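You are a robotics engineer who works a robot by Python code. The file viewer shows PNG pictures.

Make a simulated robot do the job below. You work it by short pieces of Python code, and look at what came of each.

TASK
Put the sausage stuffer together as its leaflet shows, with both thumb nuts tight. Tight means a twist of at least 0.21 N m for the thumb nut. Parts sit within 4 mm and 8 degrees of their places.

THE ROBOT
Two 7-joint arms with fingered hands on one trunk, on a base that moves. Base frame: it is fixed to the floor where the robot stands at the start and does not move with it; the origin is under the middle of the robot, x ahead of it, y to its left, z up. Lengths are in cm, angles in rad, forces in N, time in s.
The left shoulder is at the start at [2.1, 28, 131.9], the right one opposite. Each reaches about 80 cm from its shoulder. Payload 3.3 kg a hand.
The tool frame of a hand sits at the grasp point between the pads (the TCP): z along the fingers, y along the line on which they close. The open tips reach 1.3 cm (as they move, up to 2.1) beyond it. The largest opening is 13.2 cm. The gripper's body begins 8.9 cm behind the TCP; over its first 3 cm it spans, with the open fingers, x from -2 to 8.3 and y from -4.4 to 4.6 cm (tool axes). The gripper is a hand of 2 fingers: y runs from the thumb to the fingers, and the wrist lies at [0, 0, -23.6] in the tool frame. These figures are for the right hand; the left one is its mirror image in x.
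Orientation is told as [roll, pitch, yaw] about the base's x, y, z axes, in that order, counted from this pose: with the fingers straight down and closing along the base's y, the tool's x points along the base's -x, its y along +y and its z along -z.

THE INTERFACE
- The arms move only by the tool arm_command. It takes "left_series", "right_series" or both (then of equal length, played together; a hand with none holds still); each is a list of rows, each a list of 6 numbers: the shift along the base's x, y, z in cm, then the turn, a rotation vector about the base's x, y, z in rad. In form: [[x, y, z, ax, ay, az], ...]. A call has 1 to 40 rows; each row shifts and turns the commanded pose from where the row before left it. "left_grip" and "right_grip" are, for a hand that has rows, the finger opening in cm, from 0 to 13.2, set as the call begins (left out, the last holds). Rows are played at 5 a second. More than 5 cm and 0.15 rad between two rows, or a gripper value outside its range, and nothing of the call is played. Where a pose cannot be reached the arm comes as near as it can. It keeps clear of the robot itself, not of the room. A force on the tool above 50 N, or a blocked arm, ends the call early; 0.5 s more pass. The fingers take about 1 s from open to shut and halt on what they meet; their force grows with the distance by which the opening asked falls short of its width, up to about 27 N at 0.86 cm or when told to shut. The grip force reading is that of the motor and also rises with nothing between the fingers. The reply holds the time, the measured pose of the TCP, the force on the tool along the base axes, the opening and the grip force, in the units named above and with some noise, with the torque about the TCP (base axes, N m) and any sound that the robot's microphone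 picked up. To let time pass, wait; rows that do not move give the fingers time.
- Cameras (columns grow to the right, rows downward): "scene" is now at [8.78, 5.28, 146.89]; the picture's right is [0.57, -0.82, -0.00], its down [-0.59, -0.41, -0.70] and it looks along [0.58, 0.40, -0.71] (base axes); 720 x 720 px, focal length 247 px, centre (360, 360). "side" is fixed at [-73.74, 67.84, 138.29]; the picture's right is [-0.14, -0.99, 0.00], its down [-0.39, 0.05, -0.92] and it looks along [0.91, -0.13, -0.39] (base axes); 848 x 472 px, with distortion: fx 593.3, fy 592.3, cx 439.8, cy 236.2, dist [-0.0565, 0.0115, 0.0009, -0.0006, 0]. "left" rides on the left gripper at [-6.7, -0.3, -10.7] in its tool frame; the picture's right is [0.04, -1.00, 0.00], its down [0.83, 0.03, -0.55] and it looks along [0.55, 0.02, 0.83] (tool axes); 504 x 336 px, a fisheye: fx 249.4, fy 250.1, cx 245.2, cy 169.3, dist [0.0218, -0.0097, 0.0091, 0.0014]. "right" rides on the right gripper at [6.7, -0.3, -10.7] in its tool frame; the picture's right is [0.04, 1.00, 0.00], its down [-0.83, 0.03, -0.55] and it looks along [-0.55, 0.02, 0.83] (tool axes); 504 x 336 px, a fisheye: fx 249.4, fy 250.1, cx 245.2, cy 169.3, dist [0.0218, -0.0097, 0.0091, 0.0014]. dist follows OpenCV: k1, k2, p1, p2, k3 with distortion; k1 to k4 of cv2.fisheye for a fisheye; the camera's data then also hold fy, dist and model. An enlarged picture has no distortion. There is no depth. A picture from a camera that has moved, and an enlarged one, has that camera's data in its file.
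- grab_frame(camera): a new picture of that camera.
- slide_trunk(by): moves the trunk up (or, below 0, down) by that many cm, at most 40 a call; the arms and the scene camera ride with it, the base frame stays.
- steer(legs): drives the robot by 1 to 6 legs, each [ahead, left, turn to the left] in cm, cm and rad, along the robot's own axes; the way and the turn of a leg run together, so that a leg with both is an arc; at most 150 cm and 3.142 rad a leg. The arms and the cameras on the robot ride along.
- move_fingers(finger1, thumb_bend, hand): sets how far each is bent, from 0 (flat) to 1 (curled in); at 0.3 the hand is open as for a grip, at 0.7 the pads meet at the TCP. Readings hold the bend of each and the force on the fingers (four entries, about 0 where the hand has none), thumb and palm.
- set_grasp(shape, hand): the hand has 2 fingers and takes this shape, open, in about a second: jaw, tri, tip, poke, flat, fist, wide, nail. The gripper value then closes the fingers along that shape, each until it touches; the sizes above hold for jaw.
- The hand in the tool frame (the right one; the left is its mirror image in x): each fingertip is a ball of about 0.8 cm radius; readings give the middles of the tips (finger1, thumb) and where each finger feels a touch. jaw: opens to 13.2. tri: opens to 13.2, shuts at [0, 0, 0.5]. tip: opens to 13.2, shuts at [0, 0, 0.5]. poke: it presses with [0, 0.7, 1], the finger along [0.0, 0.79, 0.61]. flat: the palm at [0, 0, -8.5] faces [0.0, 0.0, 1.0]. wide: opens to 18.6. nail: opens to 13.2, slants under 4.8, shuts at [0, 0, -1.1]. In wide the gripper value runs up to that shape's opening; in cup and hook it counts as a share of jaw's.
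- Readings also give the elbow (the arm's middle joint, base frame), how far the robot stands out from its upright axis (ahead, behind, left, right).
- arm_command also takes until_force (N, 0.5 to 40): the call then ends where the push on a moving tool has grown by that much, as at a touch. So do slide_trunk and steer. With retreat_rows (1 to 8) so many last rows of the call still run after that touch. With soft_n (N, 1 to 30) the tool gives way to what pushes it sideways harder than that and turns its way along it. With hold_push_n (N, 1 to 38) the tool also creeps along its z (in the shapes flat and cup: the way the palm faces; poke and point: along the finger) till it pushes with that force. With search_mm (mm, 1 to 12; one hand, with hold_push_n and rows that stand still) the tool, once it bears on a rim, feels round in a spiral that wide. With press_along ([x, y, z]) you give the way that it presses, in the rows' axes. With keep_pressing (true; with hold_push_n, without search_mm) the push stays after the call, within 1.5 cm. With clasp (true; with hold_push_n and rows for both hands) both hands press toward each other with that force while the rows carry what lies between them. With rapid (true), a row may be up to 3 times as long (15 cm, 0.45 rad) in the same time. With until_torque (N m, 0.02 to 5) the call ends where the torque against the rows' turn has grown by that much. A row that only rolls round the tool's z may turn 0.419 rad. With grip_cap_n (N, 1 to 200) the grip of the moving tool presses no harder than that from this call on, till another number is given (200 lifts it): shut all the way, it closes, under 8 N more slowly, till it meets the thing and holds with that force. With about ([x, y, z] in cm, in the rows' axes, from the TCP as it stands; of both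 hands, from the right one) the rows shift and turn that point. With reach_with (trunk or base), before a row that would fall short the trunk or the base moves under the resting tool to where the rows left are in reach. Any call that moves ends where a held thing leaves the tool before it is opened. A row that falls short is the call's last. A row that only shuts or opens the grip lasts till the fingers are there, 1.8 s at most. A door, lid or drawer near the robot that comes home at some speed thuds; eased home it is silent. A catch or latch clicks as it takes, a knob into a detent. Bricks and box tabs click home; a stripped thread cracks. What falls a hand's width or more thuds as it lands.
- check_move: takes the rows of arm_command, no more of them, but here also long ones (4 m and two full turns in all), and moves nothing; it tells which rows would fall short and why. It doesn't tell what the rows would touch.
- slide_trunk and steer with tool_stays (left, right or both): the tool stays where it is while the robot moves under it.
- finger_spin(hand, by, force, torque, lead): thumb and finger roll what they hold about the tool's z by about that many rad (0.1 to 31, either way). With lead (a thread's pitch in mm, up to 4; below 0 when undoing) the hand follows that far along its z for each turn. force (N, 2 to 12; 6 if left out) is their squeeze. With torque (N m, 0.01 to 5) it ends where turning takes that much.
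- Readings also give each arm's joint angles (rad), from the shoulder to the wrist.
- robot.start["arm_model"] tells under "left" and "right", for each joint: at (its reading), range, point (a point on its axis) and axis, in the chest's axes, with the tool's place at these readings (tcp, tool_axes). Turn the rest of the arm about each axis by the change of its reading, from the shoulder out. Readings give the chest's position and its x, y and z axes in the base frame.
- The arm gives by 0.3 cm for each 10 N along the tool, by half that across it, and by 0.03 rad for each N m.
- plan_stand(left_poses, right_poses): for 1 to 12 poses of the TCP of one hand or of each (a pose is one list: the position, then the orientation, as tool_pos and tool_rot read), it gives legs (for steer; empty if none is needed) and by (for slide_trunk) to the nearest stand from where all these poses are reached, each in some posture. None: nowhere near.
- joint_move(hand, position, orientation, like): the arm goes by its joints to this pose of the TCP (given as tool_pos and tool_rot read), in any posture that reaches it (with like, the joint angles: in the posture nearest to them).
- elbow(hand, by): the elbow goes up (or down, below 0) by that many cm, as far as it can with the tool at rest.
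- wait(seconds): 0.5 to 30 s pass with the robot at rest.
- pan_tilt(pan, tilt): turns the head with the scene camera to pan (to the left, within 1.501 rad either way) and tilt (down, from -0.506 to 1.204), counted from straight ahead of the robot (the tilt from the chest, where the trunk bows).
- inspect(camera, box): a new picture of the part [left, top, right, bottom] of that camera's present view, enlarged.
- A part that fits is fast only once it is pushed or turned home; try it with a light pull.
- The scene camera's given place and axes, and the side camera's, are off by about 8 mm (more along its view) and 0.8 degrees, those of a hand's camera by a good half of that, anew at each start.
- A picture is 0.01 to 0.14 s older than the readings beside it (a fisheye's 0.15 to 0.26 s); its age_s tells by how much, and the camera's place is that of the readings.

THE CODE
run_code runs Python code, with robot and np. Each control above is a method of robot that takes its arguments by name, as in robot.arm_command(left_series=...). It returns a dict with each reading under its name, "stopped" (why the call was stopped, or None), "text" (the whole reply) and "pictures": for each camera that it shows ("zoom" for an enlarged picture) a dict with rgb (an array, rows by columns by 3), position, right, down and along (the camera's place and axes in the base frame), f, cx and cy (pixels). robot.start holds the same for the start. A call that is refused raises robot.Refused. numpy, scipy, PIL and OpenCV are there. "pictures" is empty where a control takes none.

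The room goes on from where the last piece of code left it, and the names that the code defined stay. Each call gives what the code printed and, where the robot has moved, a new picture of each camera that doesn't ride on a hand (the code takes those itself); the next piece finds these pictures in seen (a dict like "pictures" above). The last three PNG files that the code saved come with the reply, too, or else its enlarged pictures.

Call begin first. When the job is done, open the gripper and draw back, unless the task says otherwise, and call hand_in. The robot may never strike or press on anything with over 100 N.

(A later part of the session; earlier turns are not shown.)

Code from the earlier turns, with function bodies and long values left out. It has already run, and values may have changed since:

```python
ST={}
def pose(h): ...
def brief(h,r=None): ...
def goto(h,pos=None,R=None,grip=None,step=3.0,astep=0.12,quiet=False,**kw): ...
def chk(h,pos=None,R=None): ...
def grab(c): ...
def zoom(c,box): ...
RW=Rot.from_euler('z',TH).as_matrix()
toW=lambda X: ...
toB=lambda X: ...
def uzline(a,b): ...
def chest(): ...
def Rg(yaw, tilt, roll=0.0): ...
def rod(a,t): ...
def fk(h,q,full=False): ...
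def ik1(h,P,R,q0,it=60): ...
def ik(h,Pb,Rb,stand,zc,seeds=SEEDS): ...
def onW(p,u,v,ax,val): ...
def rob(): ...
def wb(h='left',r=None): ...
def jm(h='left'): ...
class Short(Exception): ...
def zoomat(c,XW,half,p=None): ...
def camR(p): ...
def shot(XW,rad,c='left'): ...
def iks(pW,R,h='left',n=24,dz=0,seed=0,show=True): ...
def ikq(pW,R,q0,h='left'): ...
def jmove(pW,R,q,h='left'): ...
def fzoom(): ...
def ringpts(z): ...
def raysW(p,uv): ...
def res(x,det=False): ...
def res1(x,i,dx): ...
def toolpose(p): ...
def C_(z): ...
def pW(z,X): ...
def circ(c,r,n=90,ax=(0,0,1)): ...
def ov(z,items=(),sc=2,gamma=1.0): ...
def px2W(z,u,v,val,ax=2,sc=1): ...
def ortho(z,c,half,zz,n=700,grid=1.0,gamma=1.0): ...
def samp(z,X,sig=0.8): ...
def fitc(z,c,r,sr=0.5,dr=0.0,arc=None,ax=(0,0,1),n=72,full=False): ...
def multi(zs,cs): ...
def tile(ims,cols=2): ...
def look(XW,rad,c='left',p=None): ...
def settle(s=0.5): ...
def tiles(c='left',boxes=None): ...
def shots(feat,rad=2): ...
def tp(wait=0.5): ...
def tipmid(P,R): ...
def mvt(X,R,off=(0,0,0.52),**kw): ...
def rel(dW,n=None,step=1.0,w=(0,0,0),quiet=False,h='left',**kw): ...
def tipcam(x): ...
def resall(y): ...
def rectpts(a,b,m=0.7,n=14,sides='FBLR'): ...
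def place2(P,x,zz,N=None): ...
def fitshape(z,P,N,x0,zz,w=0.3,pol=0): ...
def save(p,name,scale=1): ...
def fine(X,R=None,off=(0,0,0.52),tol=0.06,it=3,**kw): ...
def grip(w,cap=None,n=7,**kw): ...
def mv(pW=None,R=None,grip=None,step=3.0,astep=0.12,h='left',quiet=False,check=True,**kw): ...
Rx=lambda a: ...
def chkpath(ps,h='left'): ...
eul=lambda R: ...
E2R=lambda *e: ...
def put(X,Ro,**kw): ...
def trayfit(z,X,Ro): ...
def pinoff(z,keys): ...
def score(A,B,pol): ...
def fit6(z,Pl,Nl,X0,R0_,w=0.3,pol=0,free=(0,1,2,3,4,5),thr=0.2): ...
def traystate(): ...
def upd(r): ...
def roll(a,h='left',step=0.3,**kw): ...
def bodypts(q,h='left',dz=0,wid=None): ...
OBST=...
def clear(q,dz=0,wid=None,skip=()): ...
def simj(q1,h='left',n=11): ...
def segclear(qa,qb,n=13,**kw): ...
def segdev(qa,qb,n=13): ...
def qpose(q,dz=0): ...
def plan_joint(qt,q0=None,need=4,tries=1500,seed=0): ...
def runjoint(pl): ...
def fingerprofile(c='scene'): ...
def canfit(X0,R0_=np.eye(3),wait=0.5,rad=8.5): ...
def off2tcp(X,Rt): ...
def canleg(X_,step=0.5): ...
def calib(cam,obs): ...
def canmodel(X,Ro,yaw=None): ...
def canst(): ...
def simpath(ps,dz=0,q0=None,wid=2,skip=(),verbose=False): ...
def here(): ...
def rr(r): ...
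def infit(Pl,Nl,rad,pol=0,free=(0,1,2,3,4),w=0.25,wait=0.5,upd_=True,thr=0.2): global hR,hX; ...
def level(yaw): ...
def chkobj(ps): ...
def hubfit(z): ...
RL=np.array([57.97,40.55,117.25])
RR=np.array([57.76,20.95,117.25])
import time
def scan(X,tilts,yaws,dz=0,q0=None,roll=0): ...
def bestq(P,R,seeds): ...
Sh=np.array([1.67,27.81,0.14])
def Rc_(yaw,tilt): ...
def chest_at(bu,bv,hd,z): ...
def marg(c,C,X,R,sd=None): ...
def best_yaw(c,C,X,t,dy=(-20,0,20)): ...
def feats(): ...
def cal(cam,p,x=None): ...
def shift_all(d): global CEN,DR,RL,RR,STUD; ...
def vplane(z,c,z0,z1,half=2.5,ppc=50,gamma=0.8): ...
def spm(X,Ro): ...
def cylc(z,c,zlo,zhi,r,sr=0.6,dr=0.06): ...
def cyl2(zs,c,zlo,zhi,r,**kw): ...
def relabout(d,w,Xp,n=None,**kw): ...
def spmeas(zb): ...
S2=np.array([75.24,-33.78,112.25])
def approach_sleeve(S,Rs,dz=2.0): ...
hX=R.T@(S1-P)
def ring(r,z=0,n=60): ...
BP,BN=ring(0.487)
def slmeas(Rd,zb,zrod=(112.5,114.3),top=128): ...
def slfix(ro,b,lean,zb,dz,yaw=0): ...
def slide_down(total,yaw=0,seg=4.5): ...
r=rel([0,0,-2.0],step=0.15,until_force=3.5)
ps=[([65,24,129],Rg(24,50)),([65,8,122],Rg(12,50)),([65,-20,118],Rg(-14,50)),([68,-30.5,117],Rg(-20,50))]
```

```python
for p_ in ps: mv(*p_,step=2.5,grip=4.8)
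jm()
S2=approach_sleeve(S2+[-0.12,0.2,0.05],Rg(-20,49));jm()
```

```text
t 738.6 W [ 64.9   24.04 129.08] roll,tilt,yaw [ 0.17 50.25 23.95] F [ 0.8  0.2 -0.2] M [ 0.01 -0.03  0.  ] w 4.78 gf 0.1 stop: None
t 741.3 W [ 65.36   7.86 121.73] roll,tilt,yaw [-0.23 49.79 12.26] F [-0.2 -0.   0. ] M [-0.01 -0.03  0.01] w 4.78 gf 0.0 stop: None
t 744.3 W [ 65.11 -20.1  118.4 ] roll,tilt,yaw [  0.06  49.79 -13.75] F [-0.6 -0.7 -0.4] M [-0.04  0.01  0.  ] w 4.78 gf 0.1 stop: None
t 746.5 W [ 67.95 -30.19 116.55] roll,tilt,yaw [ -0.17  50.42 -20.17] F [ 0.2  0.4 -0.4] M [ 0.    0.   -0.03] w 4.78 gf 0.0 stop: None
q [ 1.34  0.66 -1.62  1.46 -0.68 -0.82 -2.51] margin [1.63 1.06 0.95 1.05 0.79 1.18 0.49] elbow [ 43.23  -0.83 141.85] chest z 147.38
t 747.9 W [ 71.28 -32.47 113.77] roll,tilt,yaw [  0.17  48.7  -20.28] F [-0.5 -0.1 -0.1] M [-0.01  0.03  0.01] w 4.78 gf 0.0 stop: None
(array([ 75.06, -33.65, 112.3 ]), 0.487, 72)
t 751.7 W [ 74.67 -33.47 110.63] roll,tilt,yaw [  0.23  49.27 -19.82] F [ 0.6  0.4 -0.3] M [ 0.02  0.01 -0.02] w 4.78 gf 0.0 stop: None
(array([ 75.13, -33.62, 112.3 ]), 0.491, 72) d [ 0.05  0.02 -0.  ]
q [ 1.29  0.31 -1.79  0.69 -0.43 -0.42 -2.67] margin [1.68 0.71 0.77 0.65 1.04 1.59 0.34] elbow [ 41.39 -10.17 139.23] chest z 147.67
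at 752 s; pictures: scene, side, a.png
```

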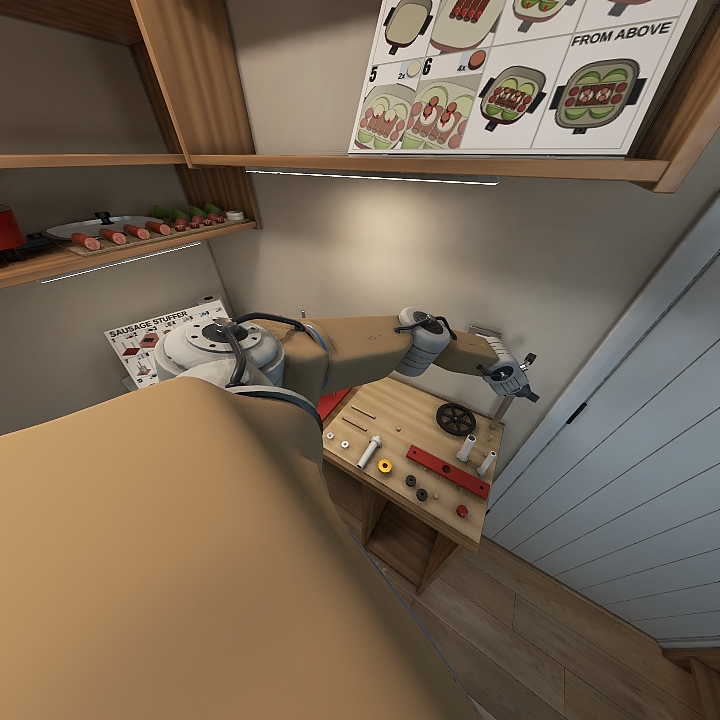

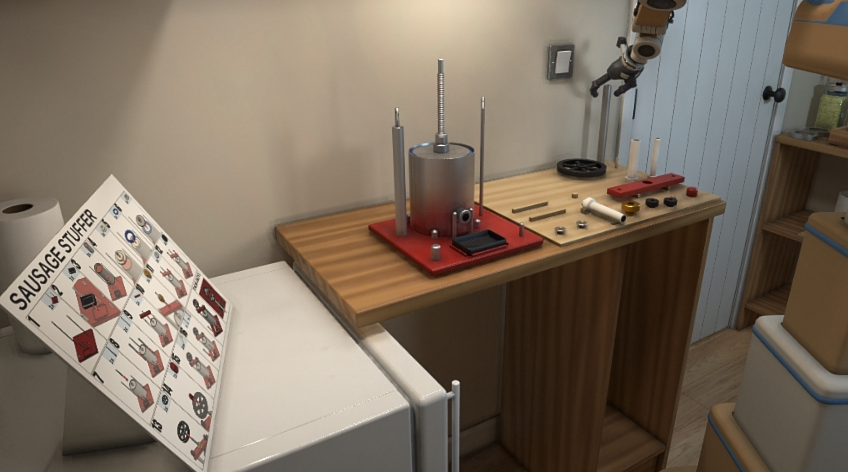

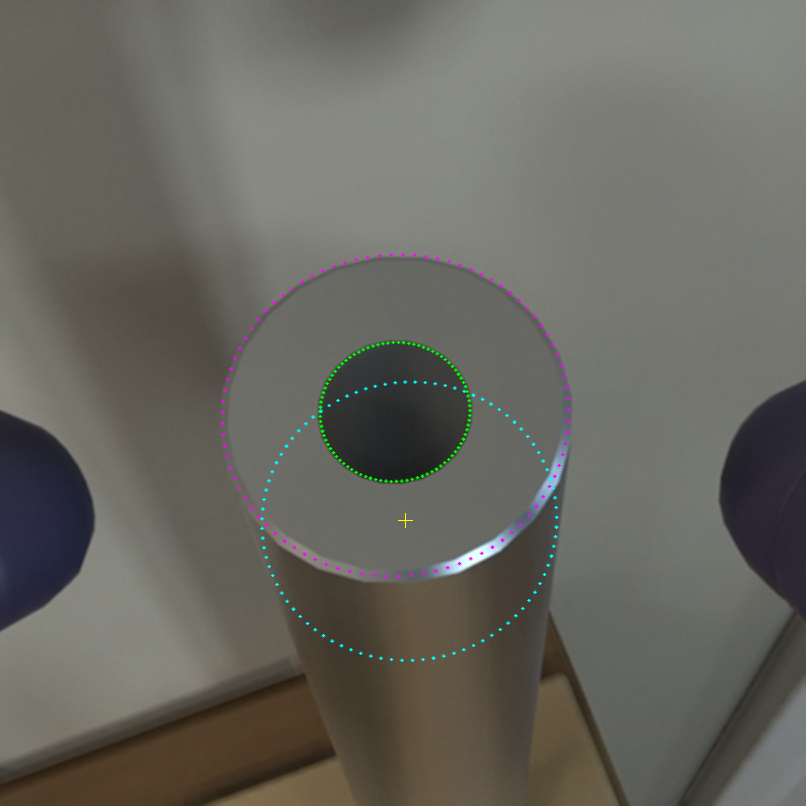

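```python
grip(3.0,n=4)
grip(0,cap=18,n=8);print(ST.get('left_touch'))
P,R=tp(0.5)
hX=R.T@(S2-P);hR=R.T@np.eye(3)
z0,X,Ro=infit(BP,BN,2.5,free=(0,1,2),w=0.2,thr=0.1)
r=rel([0,0,1.0],step=0.25);settle(1.0);print(ST.get('left_mean force'))
z1,X,Ro=infit(BP,BN,2.5,free=(0,1,2),w=0.2,thr=0.1)
r=rel([0,0,3.8],step=0.5,until_force=4)
OBST.pop('sl2',None)
def tryroute(route,skip=()):
    chkobj(route)
    ps=[(np.array(X)-level(y)@hR.T@hX,RW@level(y)@hR.T) for X,y in route]
    print(simpath([(here()[0],pose('left')[1])]+ps,verbose=True,skip=skip))
tail=[([RR[0],RR[1],125],20),([RR[0],RR[1],113.4],20)]
tryroute([([70,-22,119.5],-14),([67,-5,123],2),([67,12,125.5],12),([67.5,22,131],15),([65,22,140.2],12),([RR[0],RR[1],140.2],10)]+tail,skip=('rodR',))
tryroute([([70,-22,119.5],-14),([67,-5,123],2),([67,12,125.5],12),([68,27,131],18),([66,28,140.2],18),([RR[0],RR[1],140.2],15)]+tail,skip=('rodR',))
```

```text
t 753.8 W [ 74.8  -33.55 110.7 ] roll,tilt,yaw [  0.23  49.27 -19.88] F [ 0.9  0.4 -0.2] M [0.03 0.02 0.  ] w 2.95 gf 0.1 stop: None
  fingers [0.0, 0.0, 0.1, 0.0, 0.0, 0.0] [[-0.02, 2.24, 0.49], [0.02, -2.24, 0.38]]
t 757.0 W [ 74.7  -33.42 110.72] roll,tilt,yaw [  0.23  49.16 -19.88] F [ 0.2 -0.4  0.8] M [ 0.   -0.04  0.  ] w 1.84 gf 17.4 stop: None
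  fingers [15.5, 0.0, 0.0, 0.0, 15.5, 0.0] [[0.04, 1.5, 0.32], [-0.03, -1.56, 0.42]]
[[0.06, 1.02, 0.42], [0.04, -0.99, 0.42]]
758.0 obj [ 74.92 -33.54 112.57] [-0.07  0.05  0.16] 60 / 60 in hand [-1.49  0.   -1.08] F [ 0.1 -0.2  0.4] [[0.01, 0.95, 0.36], [0.01, -1.0, 0.4]]
t 759.2 W [ 74.72 -33.53 111.8 ] roll,tilt,yaw [  0.23  49.27 -19.88] F [-0.3  0.3 -2.5] M [ 0.03  0.03 -0.02] w 1.84 gf 17.8 stop: None
[0.2, -0.04, -1.8]
760.7 obj [ 74.79 -33.43 113.45] [ 0.03 -0.   -0.05] 60 / 60 in hand [-1.49  0.01 -1.08] F [-0.3  0.7 -2.2] [[-0.08, 0.97, 0.39], [0.03, -0.98, 0.45]]
t 763.3 W [ 74.86 -33.49 115.36] roll,tilt,yaw [  0.23  49.27 -19.82] F [-0.8  0.6 -2.1] M [0.02 0.01 0.01] w 1.84 gf 17.9 stop: None
every row is in reach
    [ 74.86 -33.49 115.36] [ 1.45  0.35 -1.96  0.83 -0.53 -0.39 -2.46] m 0.54 (3.5, 'wall')
    [ 69.85 -21.96 117.66] [ 1.58  0.79 -1.97  1.55 -0.67 -0.71 -2.27] m 0.6 (5.2, 'wall')
    [ 66.85  -5.   121.16] [ 1.73  1.2  -1.98  1.91 -0.96 -0.84 -2.03] m 0.51 (9.5, 'wall')
    [ 66.85  11.97 123.66] [ 1.83  1.66 -1.93  1.87 -0.88 -0.72 -2.42] m 0.53 (11.7, 'wall')
    [ 67.35  21.96 129.16] [ 1.71  1.8  -1.57  1.68 -0.97 -0.52 -2.66] m 0.34 (7.9, 'spindle')
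    [ 64.85  21.97 138.36] [ 1.13  1.89 -0.82  1.74 -1.17 -0.32 -2.57] m 0.29 (6.6, 'shelf')
    [ 57.79  21.02 138.36] [ 1.09  2.2  -0.91  2.08 -1.01 -0.21 -2.41] m 0.37 (7.6, 'shelf')
    [ 57.79  21.   123.16] [ 1.21  2.01 -1.56  2.11 -0.65 -0.71 -2.38] m 0.37 (6.1, 'spindle')
    [ 57.79  21.   111.56] [ 1.01  1.76 -1.95  1.9   0.04 -0.79 -2.55] m 0.45 (2.5, 'can')
[0.54, 0.6, 0.51, 0.53, 0.34, 0.29, 0.37, 0.37, 0.45]
every row is in reach
    [ 74.86 -33.49 115.36] [ 1.45  0.35 -1.96  0.83 -0.53 -0.39 -2.46] m 0.54 (3.5, 'wall')
    [ 69.85 -21.96 117.66] [ 1.58  0.79 -1.97  1.55 -0.67 -0.71 -2.27] m 0.6 (5.2, 'wall')
    [ 66.85  -5.   121.16] [ 1.73  1.2  -1.98  1.91 -0.96 -0.84 -2.03] m 0.51 (9.5, 'wall')
    [ 66.85  11.97 123.66] [ 1.83  1.66 -1.93  1.87 -0.88 -0.72 -2.42] m 0.53 (11.7, 'wall')
    [ 67.85  26.95 129.16] [ 1.55  1.82 -1.47  1.54 -0.87 -0.42 -2.74] m 0.26 (6.5, 'spindle')
    [ 65.85  27.95 138.36] [ 0.91  1.95 -0.77  1.56 -1.02 -0.24 -2.6 ] m 0.31 (5.5, 'shelf')
    [ 57.79  21.01 138.36] [ 0.93  2.21 -0.84  2.11 -1.01 -0.27 -2.25] m 0.36 (6.6, 'shelf')
    [ 57.79  21.   123.16] [ 1.11  2.01 -1.5   2.11 -0.6  -0.71 -2.36] m 0.37 (6.1, 'spindle')
    [ 57.79  21.   111.56] [ 0.94  1.75 -1.89  1.9   0.05 -0.79 -2.54] m 0.46 (2.5, 'can')
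[0.54, 0.6, 0.51, 0.53, 0.26, 0.31, 0.36, 0.37, 0.46]
at 763 s; pictures: scene, side, 1570_zoom.png, 1576_zoom.png
```

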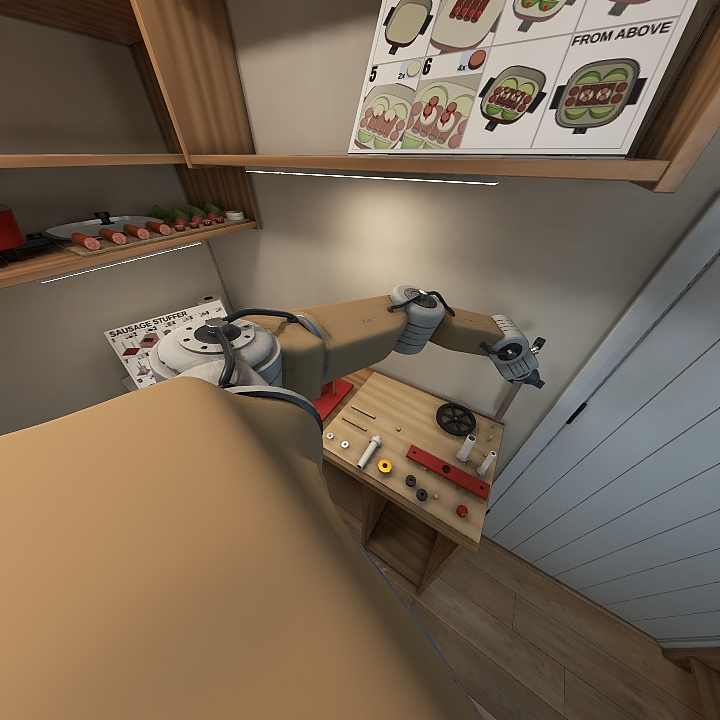

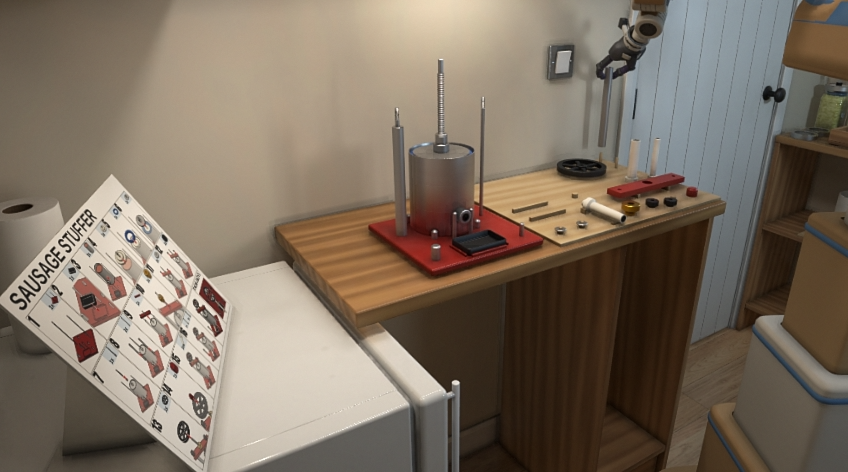

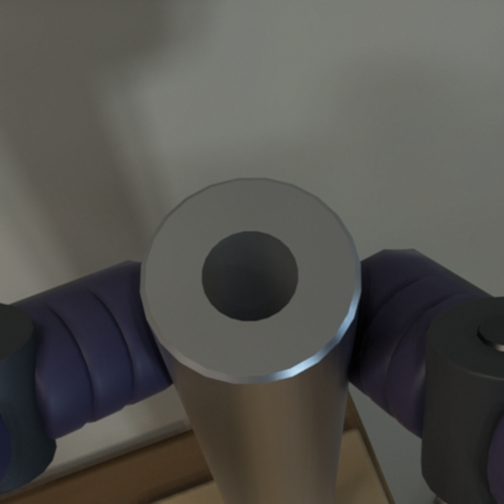

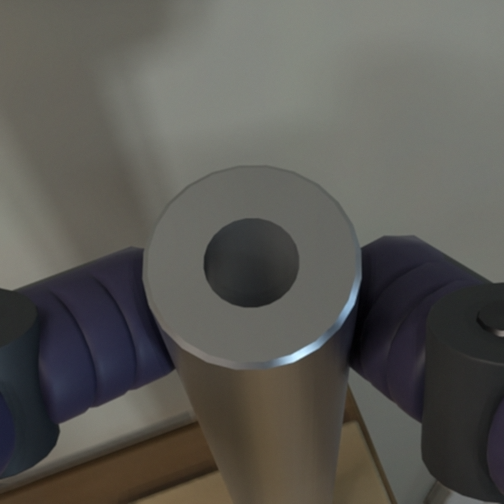

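```python
route=[([70,-22,119.5],-14),([67,-5,123],2),([67,12,125.5],12),([67.5,22,131],15),([65,22,140.3],12),([RR[0],RR[1],140.4],10)]
Lv={y:level(y) for X,y in route}
for X,y in route:
    put(X,Lv[y],step=1.1,astep=0.04);print('   ',ST.get('left_touch'))
jm();settle(0.8)
ro,b,lean,im=slmeas(RR,118.8)
save(im,'b.png')
```

```text
t 766.2 W [ 69.63 -21.81 117.57] roll,tilt,yaw [  0.23  49.39 -14.09] F [ 0.5  0.6 -1.9] M [0.03 0.02 0.01] w 1.85 gf 17.2 stop: None
    [[-0.01, 0.99, 0.45], [-0.04, -1.01, 0.45]]
t 770.4 W [ 66.95  -4.98 121.13] roll,tilt,yaw [ 0.46 49.05  1.38] F [ 0.8  0.3 -1.7] M [ 0.04  0.01 -0.02] w 1.85 gf 18.3 stop: None
    [[0.03, 0.89, 0.36], [-0.07, -1.02, 0.37]]
t 774.2 W [ 66.92  11.84 123.94] roll,tilt,yaw [ 0.34 49.27 11.86] F [ 0.7  0.5 -1.6] M [ 0.02 -0.01  0.  ] w 1.85 gf 18.1 stop: None
    [[-0.05, 1.01, 0.4], [-0.05, -0.99, 0.36]]
t 777.0 W [ 67.39  21.95 129.05] roll,tilt,yaw [ 0.63 49.27 14.55] F [-0.2  0.4 -0.9] M [-0.05  0.01  0.  ] w 1.85 gf 17.5 stop: None
    [[0.02, 1.01, 0.37], [-0.01, -1.03, 0.34]]
t 779.2 W [ 64.61  21.99 138.36] roll,tilt,yaw [ 0.34 49.16 12.09] F [-0.3  0.9 -1.3] M [0.02 0.01 0.  ] w 1.85 gf 17.5 stop: None
    [[0.04, 0.97, 0.41], [-0.01, -1.01, 0.36]]
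t 781.0 W [ 57.86  21.12 138.5 ] roll,tilt,yaw [ 0.23 49.39  9.57] F [ 0.8 -0.5 -1.9] M [0.01 0.02 0.04] w 1.85 gf 18.1 stop: None
    [[0.01, 1.07, 0.4], [0.02, -0.99, 0.41]]
q [ 1.38  2.06 -0.92  2.05 -1.3  -0.27 -2.46] margin [1.59 0.5  1.64 0.46 0.16 1.74 0.54] elbow [ 19.07  27.11 151.25] chest z 147.49
   z 112.5 offs [0.07 0.05] r [0.4  0.39] -> [57.93 20.97]
   z 119.1 offs [-0.2  0.5] r [1.09 1.09] -> [58.51 20.87]
   z 126.0 offs [-0.09  0.36] r [1.09 1.09] -> [58.31 20.89]
lean deg [-1.69  0.12] sleeve-rod [ 0.61 -0.1 ]
at 782 s; pictures: scene, side, b.png
```

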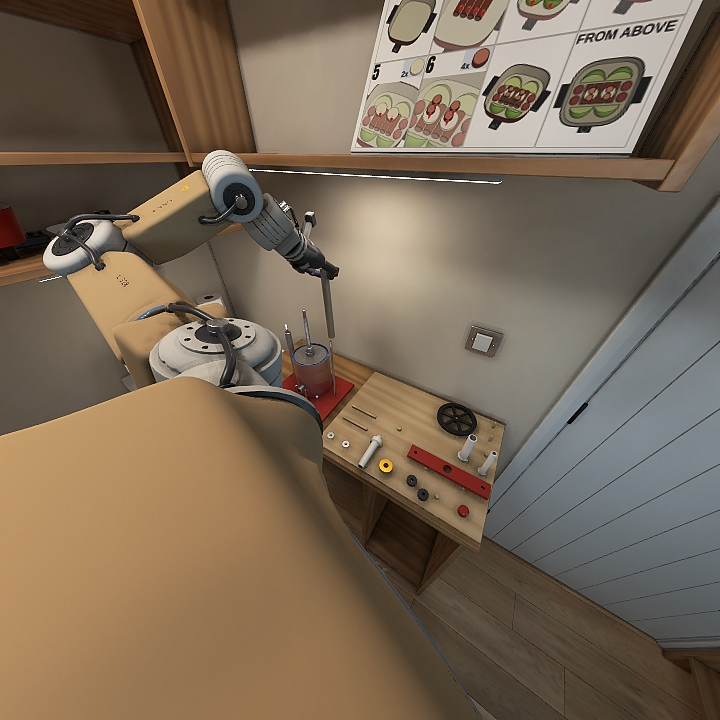

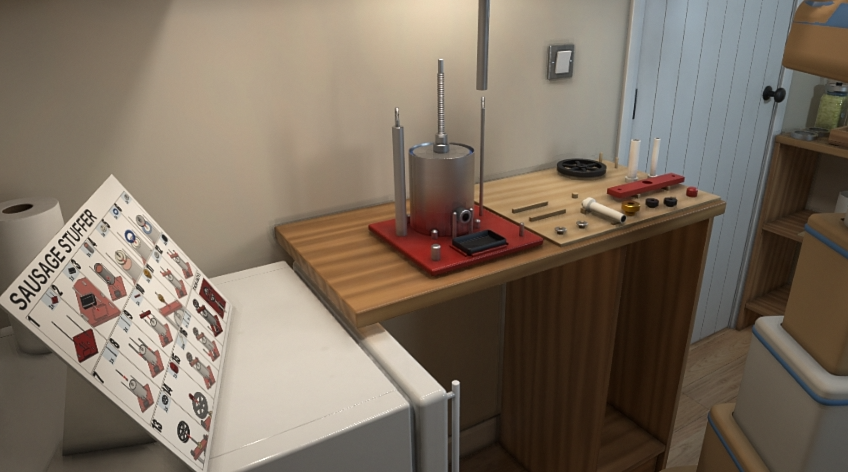

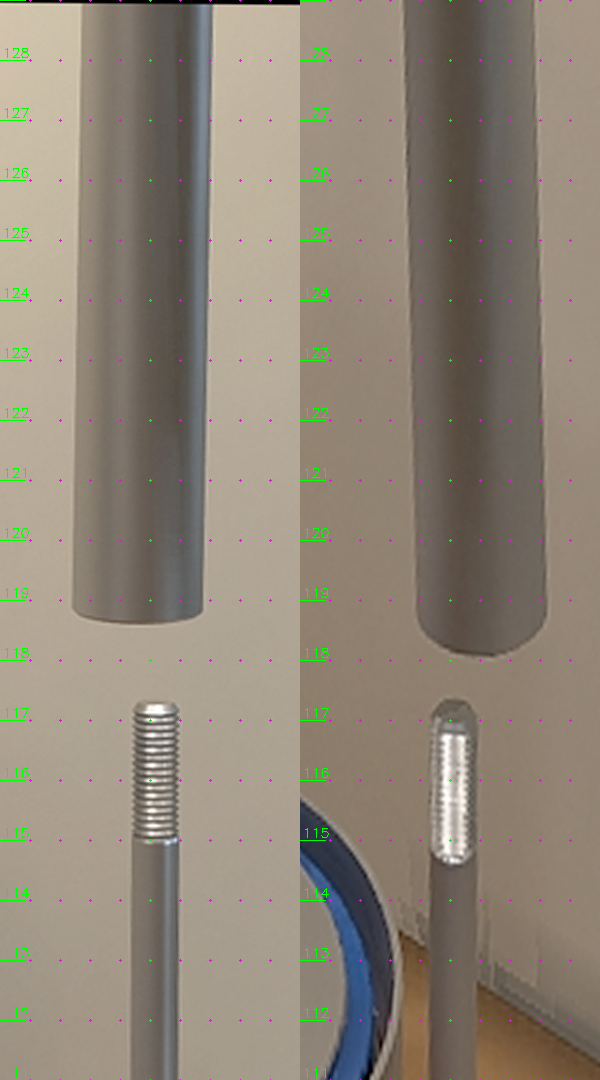

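```python
slfix(ro,b,lean,118.8,-0.5);jm()
ro,b,lean,im=slmeas(RR,118.3)
slfix(ro,b,lean,118.3,-0.5)
ro,b,lean,im=slmeas(RR,117.8)
if np.linalg.norm(b-ro)>0.1:
    slfix(ro,b,lean*0,117.8,-0.1);ro,b,lean,im=slmeas(RR,117.7)
if np.linalg.norm(b-ro)<=0.11:
    z00=here()[0][2]
    r=rel(np.r_[(ro-b)*0.8,-1.2],step=0.12,until_force=2.5);rr(r)
    if not r['stopped']: r=rel([0,0,-2.0],step=0.25,until_force=2.5);rr(r)
    settle(0.6);print('went',z00-here()[0][2],ST['left_mean force'],ST.get('left_touch'))
    ro,b,lean,im=slmeas(RR,115,zrod=(111.5,113))
save(im,'b.png')
```

```text
t 783.2 W [ 57.99  21.08 138.18] roll,tilt,yaw [ 0.34 47.78  9.17] F [-0.3  0.6 -2.3] M [-0.01  0.    0.01] w 1.85 gf 17.8 stop: None
q [ 1.25  2.1  -0.9   2.05 -1.21 -0.23 -2.45] margin [1.72 0.46 1.67 0.47 0.26 1.78 0.55] elbow [ 18.52  26.91 153.28] chest z 147.73
   z 112.5 offs [0.07 0.04] r [0.4  0.39] -> [57.92 20.98]
   z 118.6 offs [0.01 0.25] r [1.09 1.09] -> [58.14 20.89]
   z 126.0 offs [0.05 0.14] r [1.09 1.09] -> [58.02 20.93]
lean deg [-0.95  0.32] sleeve-rod [ 0.23 -0.09]
t 785.4 W [ 57.85  21.09 137.61] roll,tilt,yaw [ 1.32 46.52  8.31] F [ 0.3  0.3 -1.6] M [ 0.02 -0.01 -0.01] w 1.85 gf 18.0 stop: None
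   z 112.5 offs [0.07 0.04] r [0.39 0.39] -> [57.92 20.98]
   z 118.1 offs [0.12 0.  ] r [1.09 1.09] -> [57.84 20.97]
   z 126.0 offs [0.13 0.02] r [1.1  1.09] -> [57.85 20.95]
lean deg [ 0.06 -0.14] sleeve-rod [-0.07 -0.01]
t 788.6 W [ 57.8   20.97 136.38] roll,tilt,yaw [ 1.43 46.52  8.31] F [-0.8 -0.8 -1.8] M [0.01 0.01 0.01] w 1.85 gf 18.3 stop: None
t 790.6 W [ 57.88  21.13 134.36] roll,tilt,yaw [ 1.43 46.52  8.31] F [-0.6  0.5 -2.1] M [-0.01 -0.01  0.02] w 1.85 gf 17.7 stop: None
went 3.219999999999999 [-0.12, -0.01, -1.7] [[0.01, 1.02, 0.4], [-0.01, -0.93, 0.35]]
   z 111.5 offs [0.07 0.04] r [0.39 0.4 ] -> [57.92 20.98]
   z 115.3 offs [0. 0.] r [1.09 1.09] -> [57.94 21.05]
   z 126.0 offs [0.03 0.02] r [1.1  1.09] -> [57.93 21.02]
lean deg [-0.04 -0.17] sleeve-rod [0.02 0.07]
at 791 s; pictures: scene, side, b.png
```

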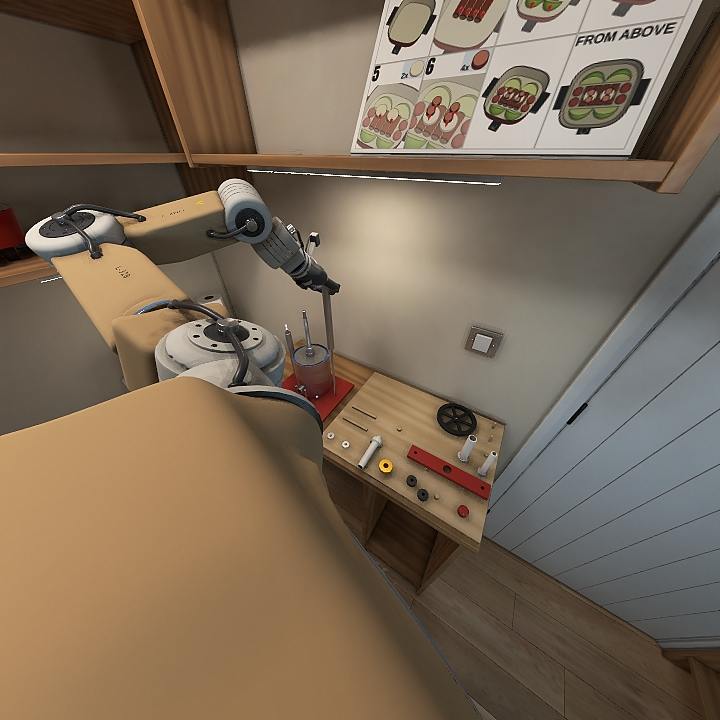

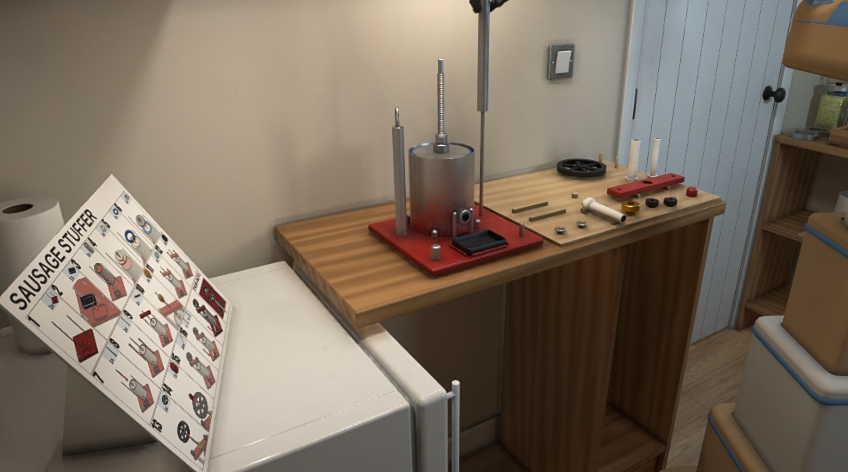

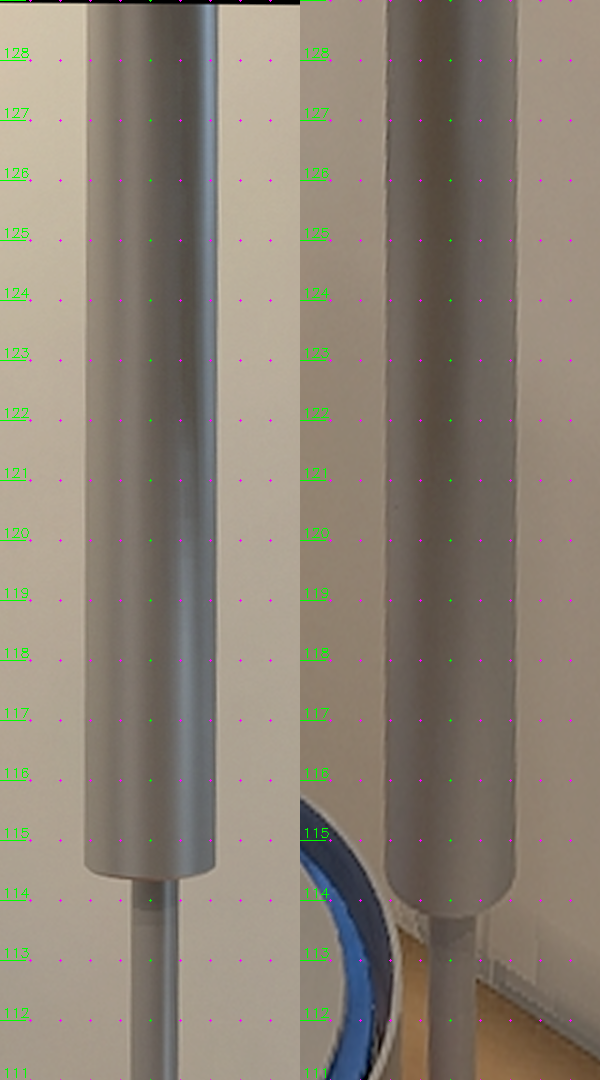

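```python
RL=np.array([58.14,40.67,117.3]);RR=np.array([57.92,20.98,117.28])
r=slide_down(21.6,yaw=7);jm()
if not r['stopped']:
    r=rel([0,0,-2.0],step=0.15,until_force=3.5);rr(r);settle(0.5);print(toW(ST['left_mean force']))
    if r['stopped'] and here()[0][2]<112.2:
        grip(4.4)
        P,R=here();ap=R[:,2]
        rel(-ap*5+np.array([0,0,1.0]),step=1.0);jm()
zS2=look([58,21,104],14,'side');zC2=look([58,21,100],12,'scene')
```

```text
t 794.0 W [ 57.98  20.97 129.96] roll,tilt,yaw [ 1.43 46.52 15.07] F [ 0.5  0.1 -2.1] M [-0.01 -0.03 -0.02] w 1.85 gf 18.0 stop: None
    F [-0.03 -0.15 -1.71] [[-0.02, 0.99, 0.39], [0.0, -0.99, 0.44]]
t 797.4 W [ 57.92  20.97 125.53] roll,tilt,yaw [ 1.43 46.52 15.07] F [-0.7  0.3 -1.5] M [-0.04 -0.02  0.  ] w 1.85 gf 17.6 stop: None
    F [ 0.26 -0.12 -1.85] [[-0.04, 0.98, 0.45], [0.03, -0.99, 0.37]]
t 800.7 W [ 57.96  21.04 121.12] roll,tilt,yaw [ 1.43 46.52 15.07] F [-0.1  0.8 -1.9] M [-0.04 -0.01  0.04] w 1.85 gf 17.8 stop: None
    F [-0.29  0.09 -2.07] [[-0.09, 1.04, 0.37], [0.0, -0.97, 0.39]]
t 804.0 W [ 57.9   21.02 116.65] roll,tilt,yaw [ 1.55 46.52 15.07] F [ 0.2 -0.4 -1.9] M [-0.   -0.01  0.02] w 1.85 gf 18.4 stop: None
    F [-0.2  0.3 -2. ] [[0.02, 1.02, 0.46], [0.04, -1.0, 0.42]]
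t 806.9 W [ 57.96  21.07 113.08] roll,tilt,yaw [ 1.66 46.47 15.07] F [-0.3  0.1 -1.7] M [ 0.02  0.   -0.02] w 1.85 gf 17.9 stop: None
    F [-0.17 -0.08 -2.02] [[0.04, 0.97, 0.41], [-0.01, -1.05, 0.43]]
q [ 1.1   1.84 -1.9   1.93 -0.13 -0.69 -2.59] margin [1.87 0.73 0.67 0.58 1.34 1.31 0.41] elbow [ 25.5   25.52 149.09] chest z 147.66
t 810.6 W [ 58.05  20.88 111.67] roll,tilt,yaw [ 1.49 46.47 15.07] F [-0.1 -0.4 -0.3] M [ 0.01 -0.03  0.04] w 1.85 gf 17.8 stop: stopped in row 13 (left hand): the force on the tool changed by as much as was asked; the commanded pose now lies on the row's line, as far along as the tool got
[-0.2   0.26  0.01]
t 813.4 W [ 58.05  20.89 111.69] roll,tilt,yaw [ 1.49 46.47 15.13] F [-0.2 -0.4  0.4] M [ 0.01  0.02 -0.01] w 4.35 gf 0.0 stop: None
  fingers [0.1, 0.0, 0.1, 0.0, 0.0, 0.0] [[0.01, 2.96, 0.53], [-0.05, -3.05, 0.54]]
t 815.0 W [ 55.13  18.75 116.11] roll,tilt,yaw [ 1.49 46.47 15.13] F [-0.   0.4 -0.5] M [0.01 0.02 0.01] w 4.35 gf 0.1 stop: None
q [ 1.09  1.93 -1.79  2.13 -0.27 -0.8  -2.53] margin [1.88 0.63 0.77 0.38 1.2  1.21 0.47] elbow [ 23.57  26.13 150.47] chest z 147.53
at 815 s; pictures: scene, side, 1634_zoom.png, 1636_zoom.png
```

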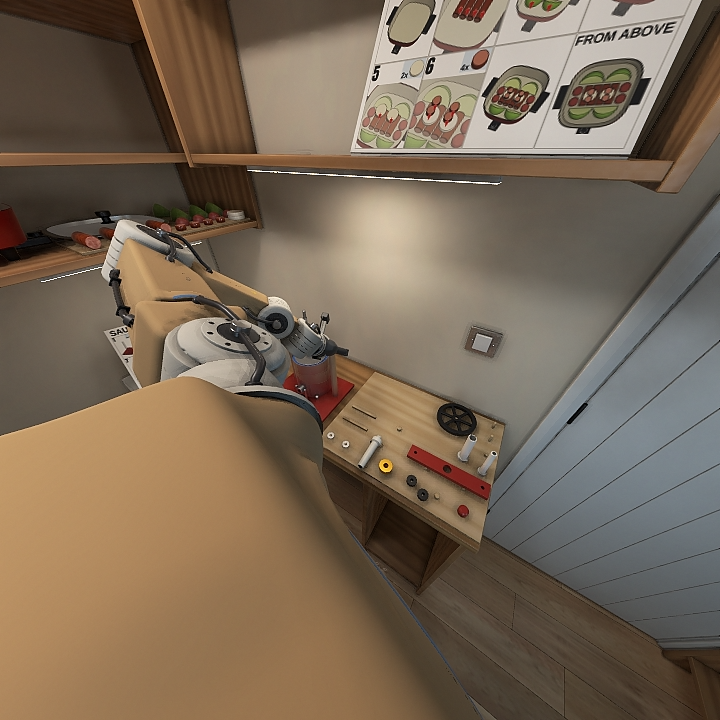

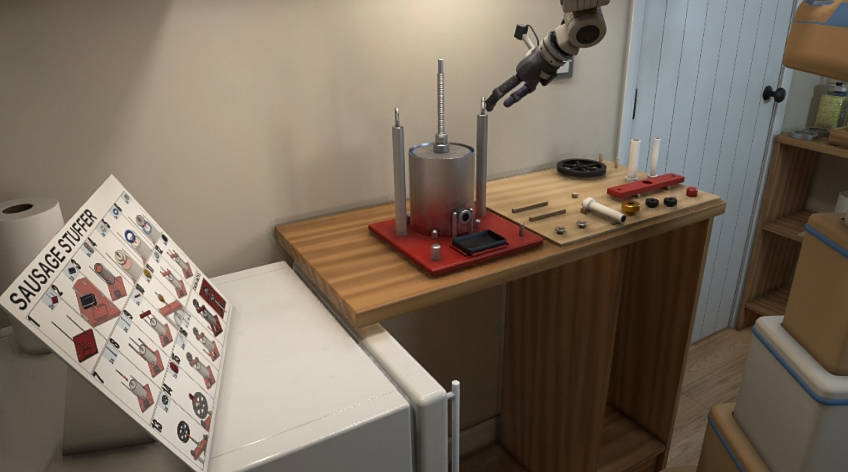

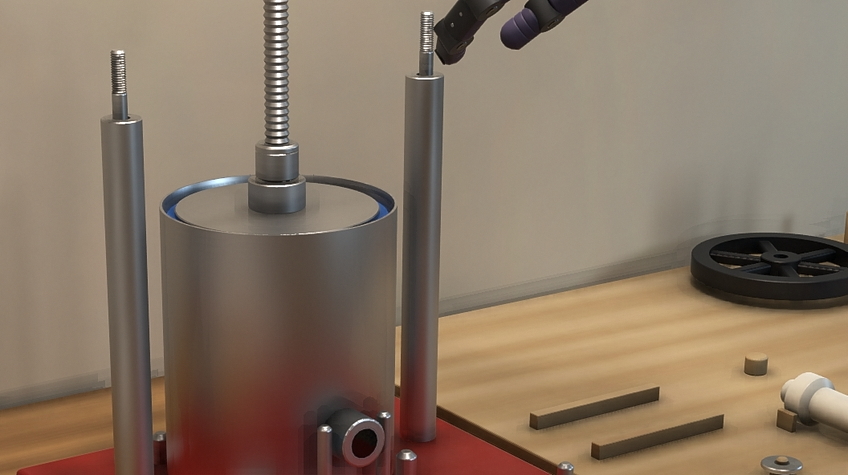

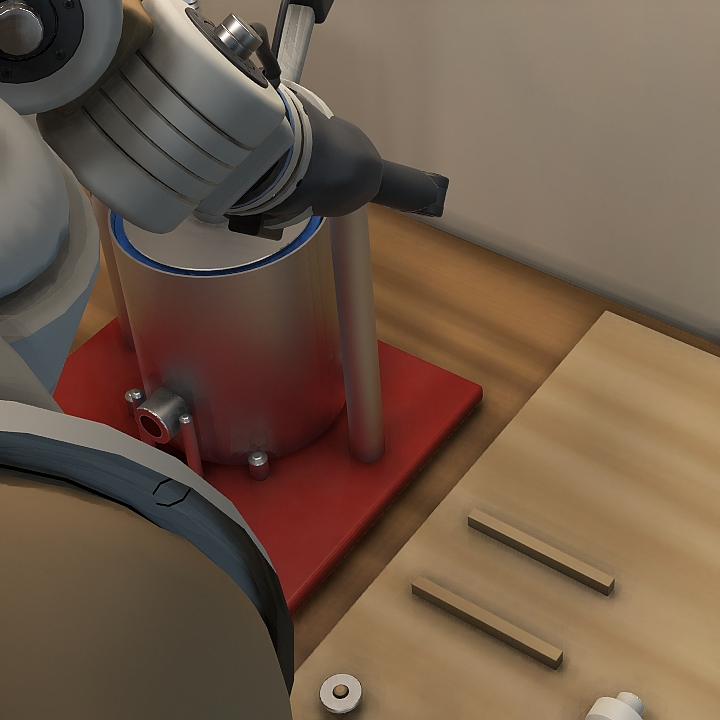

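```python
OBST['slR']=(tuple(RR[:2]),1.1,113.5)
def show(X,R,dz=0,n=14,top=3):
    s=iks(X,R,n=n,dz=dz,show=False)
    for m,q,el in s[:top]: print('     m %.2f'%m,q,'el',el,clear(q,dz=dz,wid=4,skip=('spindle','can')))
t0=time.time()
for y,t in [(90,50),(-90,-25),(90,-25)]:
    for zz in (127.5,114.5):
        print('place yaw',y,'tilt',t,'z',zz);show([58.1,30.85,zz],Rg(y,t))
for y,t,dz in [(-90,50,-10),(-90,-25,-18),(90,-25,-10)]:
    print('pick yaw',y,'tilt',t);show([51,-24.5,92.7],Rg(y,t),dz=dz)
print(time.time()-t0)
```

```text
place yaw 90 tilt 50 z 127.5
     m 0.60 [1.51 0.25 1.49 1.34 0.87 0.34 0.41] el [ 43.51  -7.38 146.34] (6.3, 'shelf')
     m 0.58 [ 1.85  0.28  1.99  1.44  0.17  0.5  -0.02] el [ 42.99  -6.5  154.  ] (7.6, 'shelf')
     m 0.19 [-0.91  2.37 -0.19  1.26 -1.14  0.19 -0.84] el [ 40.93   6.71 158.02] (6.4, 'shelf')
place yaw 90 tilt 50 z 114.5
     m 0.60 [1.18 0.3  1.58 1.1  0.87 0.25 0.78] el [ 42.08  -4.98 137.49] (1.9, 'rodR')
     m 0.56 [1.43 0.32 2.01 1.21 0.36 0.42 0.37] el [ 43.42  -5.42 142.62] (1.9, 'rodR')
     m 0.29 [ 0.3   0.91 -0.22  1.06  0.97 -1.72  2.48] el [ 33.47  13.61 130.96] (1.9, 'rodR')
place yaw -90 tilt -25 z 127.5
     m 0.30 [-0.67  2.27 -0.39  1.1  -0.93  0.59  2.06] el [ 38.06  11.21 160.05] (1.2, 'shelf')
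     m 0.23 [ 1.85  0.6   1.54  0.99  1.17  0.46 -2.77] el [ 42.97   3.4  154.04] (-0.6, 'shelf')
     m 0.20 [ 2.38  0.69  2.36  1.23 -0.33  0.73  2.48] el [ 38.96   7.22 161.7 ] (2.2, 'shelf')
place yaw -90 tilt -25 z 114.5
     m 0.38 [ 1.46  0.64  1.72  0.88  1.09  0.22 -2.59] el [ 43.45   3.95 144.89] (2.6, 'rodR')
     m 0.28 [ 0.38  0.88  0.77  0.97 -0.91 -1.73  0.38] el [ 34.21  14.39 132.62] (2.6, 'rodR')
     m 0.26 [ 0.35  0.84  0.39  1.04  0.72 -1.75 -0.9 ] el [ 34.13  12.92 131.09] (2.6, 'rodR')
place yaw 90 tilt -25 z 127.5
place yaw 90 tilt -25 z 114.5
pick yaw -90 tilt 50
     m 0.67 [ 0.73  0.94 -1.29  1.34 -0.44  0.31  2.33] el [ 37.82  10.19 123.86] (-1.2, 'counter')
     m 0.18 [ 0.66 -0.22  1.02  1.23  0.93 -1.79 -1.17] el [ 28.99 -14.88 115.75] (-1.2, 'counter')
     m 0.16 [ 0.75 -0.25  1.63  1.24 -0.91 -1.79  0.16] el [ 29.38 -15.48 116.39] (-1.2, 'counter')
pick yaw -90 tilt -25
     m 0.07 [ 1.53 -0.34  2.23  0.65  1.17  0.93 -1.42] el [ 35.02 -22.61 126.92] (-1.2, 'counter')
pick yaw 90 tilt -25
     m 0.57 [ 1.35  0.78 -1.99  1.45 -0.58  0.07 -0.35] el [ 43.12   3.16 131.75] (-1.2, 'counter')
     m 0.42 [ 0.88  0.77 -1.1   1.35 -1.04 -0.18 -0.71] el [ 40.06   4.72 124.19] (-1.2, 'counter')
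     m 0.24 [ 0.48 -0.16  0.33  1.37  0.97 -1.73  2.49] el [ 26.37 -12.96 113.27] (-1.2, 'counter')
5.2664313316345215
at 815 s; pictures: none, as the robot has not moved
```

```python
import contextlib
@contextlib.contextmanager
def whatif(bu,bv,hd,z=147.2):
    old={k:ST[k] for k in('chest position','chest axes')}
    c,C=chest_at(bu,bv,hd,z);ST['chest position']=list(c);ST['chest axes']=C.T.tolist()
    try: yield
    finally: ST.update(old)
qn=[1.35,0.78,-1.99,1.45,-0.58,0.07,-0.35]
for st in [(2,-10,-0.544),(4,-7,-0.544)]:
  with whatif(*st):
    print('stand',st)
    R=Rg(90,-22)
    print(simpath([([51,-24.5,92.7],R),([51,-24.5,100],R),([52,-10,105],R),([55,5,118],R),([56,12,127.5],R),([58.1,30.85,127.5],R),([58.1,30.85,114.5],R)],q0=qn,dz=0,verbose=True,wid=4,skip=('spindle',)))
    print(simpath([([51,-24.5,92.7],R)],q0=qn,dz=-10,verbose=True,wid=4,skip=('spindle',)))
```

```text
stand (2, -10, -0.544)
    [51, -24.5, 92.7] [ 1.09  0.06 -2.02  0.53 -0.55  0.27 -0.33] m 0.46 (-1.2, 'counter')
    [51, -24.5, 100] [ 1.26  0.27 -1.88  0.99 -0.72  0.06 -0.26] m 0.67 (2.8, 'nzK')
    [52, -10, 105] [ 1.37  0.82 -1.87  1.59 -0.76 -0.04 -0.3 ] m 0.7 (6.0, 'counter')
    [55, 5, 118] [ 1.9   1.29 -2.03  1.79 -1.07  0.25 -0.49] m 0.39 (8.0, 'shelf')
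    [56, 12, 127.5] [ 2.49  1.35 -2.33  1.66 -1.41  0.46 -0.7 ] m 0.06 (-0.3, 'shelf')
    [58.1, 30.85, 127.5] [ 2.48  1.2  -2.57  0.66 -1.47  0.76 -1.79] m X (-5.4, 'shelf')
    [58.1, 30.85, 114.5] [ 1.76  1.38 -2.16  0.79 -1.31  0.69 -1.59] m X (1.4, 'shelf')
[0.46, 0.67, 0.7, 0.39, 0.06, 'X', 'X']
    [51, -24.5, 92.7] [ 1.35  0.3  -1.94  1.11 -0.72  0.07 -0.16] m 0.63 (-1.2, 'counter')
[0.63]
stand (4, -7, -0.544)
    [51, -24.5, 92.7] [ 1.08 -0.07 -2.11  0.42 -0.52  0.31 -0.23] m 0.34 (-1.2, 'counter')
    [51, -24.5, 100] [ 1.26  0.17 -1.89  0.94 -0.72  0.05 -0.21] m 0.57 (2.8, 'nzK')
    [52, -10, 105] [ 1.37  0.74 -1.87  1.62 -0.77 -0.1  -0.21] m 0.7 (6.0, 'counter')
    [55, 5, 118] [ 1.89  1.25 -2.02  1.9  -1.03  0.19 -0.35] m 0.43 (7.9, 'shelf')
    [56, 12, 127.5] [ 2.33  1.37 -2.11  1.81 -1.42  0.4  -0.54] m 0.05 (-0.2, 'shelf')
    [58.1, 30.85, 127.5] [ 2.94  1.38 -2.57  1.03 -1.47  0.42 -1.49] m X (-3.9, 'shelf')
    [58.1, 30.85, 114.5] [ 1.84  1.54 -2.06  1.15 -1.31  0.47 -1.4 ] m X (0.1, 'shelf')
[0.34, 0.57, 0.7, 0.43, 0.05, 'X', 'X']
    [51, -24.5, 92.7] [ 1.34  0.2  -1.93  1.06 -0.73  0.05 -0.12] m 0.61 (-1.2, 'counter')
[0.61]
at 815 s; pictures: none, as the robot has not moved
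```

```python
def base_for(Su,Sv,hd):
    o=E2R(0,0,np.degrees(hd))@Sh;return Su-o[0],Sv-o[1],hd
qn=[0.73,0.94,-1.29,1.34,-0.44,0.31,2.33]
R=Rg(-90,50)
for S in [(20,30,-0.87),(22,36,-0.87),(24,32,-0.87),(22,42,-0.87)]:
  st=base_for(*S)
  with whatif(*st):
    print('shoulder',S,'base',np.round(st,1))
    print(simpath([([51,-24.5,92.7],R)],q0=qn,dz=-25,verbose=True,wid=4,skip=('spindle',)))
    print(simpath([([51,-5,108],R),([50,10,127.5],R),([58.1,30.85,127.5],R),([58.1,30.85,114.5],R)],q0=qn,dz=0,verbose=True,wid=4,skip=('spindle',)))
```

```text
shoulder (20, 30, -0.87) base [-2.3 13.3 -0.9]
    [51, -24.5, 92.7] [ 1.09  0.45 -0.94  1.02 -0.82 -0.2   2.56] m 0.44 (-1.2, 'counter')
[0.44]
    [51, -5, 108] [ 0.61  1.02 -1.01  1.6  -0.46 -0.06  2.59] m 0.41 (6.2, 'rodR')
    [50, 10, 127.5] [ 1.02  1.81 -1.16  2.2  -0.54  0.24  2.98] m 0.02 (7.1, 'rodR')
    [58.1, 30.85, 127.5] [ 1.21  2.01 -1.4   1.54 -0.88  0.91  2.3 ] m 0.13 (5.7, 'shelf')
    [58.1, 30.85, 114.5] [ 1.43  1.85 -2.08  1.41 -0.38  0.88  2.33] m 0.49 (1.9, 'rodL')
[0.41, 0.02, 0.13, 0.49]
shoulder (22, 36, -0.87) base [-0.3 19.3 -0.9]
    [51, -24.5, 92.7] [ 1.22  0.2  -1.03  0.64 -0.75 -0.12  2.49] m 0.51 (-1.2, 'counter')
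[0.51]
    [51, -5, 108] [ 0.69  0.83 -1.    1.51 -0.52 -0.17  2.58] m 0.42 (5.6, 'rodR')
    [50, 10, 127.5] [ 0.24  1.02  0.31  2.2  -1.46 -0.05  3.  ] m X (7.1, 'rodR')
    [58.1, 30.85, 127.5] [-0.94  1.16  1.37  1.68 -1.43  0.5   2.29] m 0.03 (5.4, 'shelf')
    [58.1, 30.85, 114.5] [-0.82  1.09  0.82  1.53 -1.12  0.47  2.06] m 0.13 (1.9, 'rodL')
[0.42, 'X', 0.03, 0.13]
shoulder (24, 32, -0.87) base [ 1.7 15.3 -0.9]
    [51, -24.5, 92.7] [ 1.05  0.38 -0.89  1.1  -0.81 -0.33  2.58] m 0.42 (-1.2, 'counter')
[0.42]
    [51, -5, 108] [ 0.59  0.97 -1.01  1.7  -0.44 -0.2   2.62] m 0.38 (5.4, 'rodR')
    [50, 10, 127.5] [ 1.02  1.79 -1.14  2.36 -0.54  0.08  3.  ] m X (7.1, 'rodR')
    [58.1, 30.85, 127.5] [ 1.35  2.12 -1.47  1.8  -0.85  0.79  2.41] m 0.04 (5.9, 'shelf')
    [58.1, 30.85, 114.5] [ 1.47  1.97 -2.08  1.64 -0.43  0.72  2.32] m 0.48 (1.9, 'rodL')
[0.38, 'X', 0.04, 0.48]
shoulder (22, 42, -0.87) base [-0.3 25.3 -0.9]
    [51, -24.5, 92.7] [ 1.39 -0.14 -1.83  0.08 -0.43  0.47  3.  ] m X (-0.6, 'counter')
['X']
    [51, -5, 108] [ 0.8   0.64 -1.01  1.28 -0.57 -0.17  2.53] m 0.47 (5.5, 'rodR')
    [50, 10, 127.5] [ 0.55  0.92 -0.02  2.08 -1.47 -0.2   3.  ] m X (7.1, 'rodR')
    [58.1, 30.85, 127.5] [-0.78  1.22  1.16  1.8  -1.29  0.41  2.5 ] m 0.02 (5.8, 'shelf')
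    [58.1, 30.85, 114.5] [-0.67  1.14  0.63  1.64 -0.97  0.36  2.24] m 0.28 (1.9, 'rodL')
[0.47, 'X', 0.02, 0.28]
at 815 s; pictures: none, as the robot has not moved
```

```python
ps=[([55,8,117],Rg(8,45)),([50,-8,108],Rg(-10,30)),([48,-24,106],Rg(-30,30))]
chkpath(ps); print(simpath([(here()[0],pose('left')[1])]+ps,verbose=True,wid=8))
mv(*ps[0],step=2.5)
mv(*ps[1],step=2.5,grip=9);settle(0.6);p=grab('left')
V1={k:look(X,r,'left',p) for k,X,r in [('bush',[43,-8.6,93],4),('nuts',[42.2,-18.4,92],5),('noz',[45,-2,93],7),('w',[42.9,8.7,92],5),('bar',[51,-19,93],9)]}
mv(*ps[2],step=2.5);settle(0.6);p=grab('left');jm()
V2={k:look(X,r,'left',p) for k,X,r in [('bush',[43,-8.6,93],4),('nuts',[42.2,-18.4,92],5),('cap',[43,-30.6,92],4),('bar',[51,-24.5,93],15)]}
V2['full']=p
save(tile([ov(z,[],sc=1.2,gamma=0.7) for z in list(V1.values())+[V2[k] for k in('bush','nuts','cap','bar')]],3),'a.png')
```

```text
every row is in reach
    [ 55.13  18.75 116.11] [ 1.03  1.92 -1.76  2.13 -0.24 -0.79 -2.52] m 0.39 (2.9, 'rodR')
    [55, 8, 117] [ 1.08  1.74 -1.58  2.28 -0.64 -0.94 -2.26] m 0.23 (3.1, 'rodR')
    [50, -8, 108] [ 1.16  1.2  -1.69  2.17 -1.   -0.89 -2.  ] m 0.22 (10.5, 'slR')
    [48, -24, 106] [ 1.35  0.71 -1.93  1.95 -0.89 -0.82 -2.07] m 0.38 (9.2, 'nzK')
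[0.39, 0.23, 0.22, 0.38]
t 817.1 W [ 55.2    7.73 116.9 ] roll,tilt,yaw [ 0.06 45.26  8.65] F [0.2 0.9 0.1] M [-0.01 -0.03  0.  ] w 4.35 gf 0.1 stop: None
t 819.8 W [ 50.06  -7.72 108.08] roll,tilt,yaw [-0.46 29.85 -9.8 ] F [-0.2 -0.5  0.1] M [ 0.01  0.03 -0.01] w 8.87 gf 0.0 stop: None
t 822.4 W [ 48.   -24.2  105.88] roll,tilt,yaw [  0.34  29.85 -30.37] F [-0.3 -0.3 -0.5] M [-0.01  0.   -0.03] w 8.88 gf 0.0 stop: None
q [ 1.18  0.76 -1.67  1.96 -1.03 -0.87 -2.14] margin [1.79 1.16 0.9  0.56 0.44 1.13 0.86] elbow [ 42.5    2.42 138.4 ] chest z 147.33
at 823 s; pictures: scene, side, a.png
```

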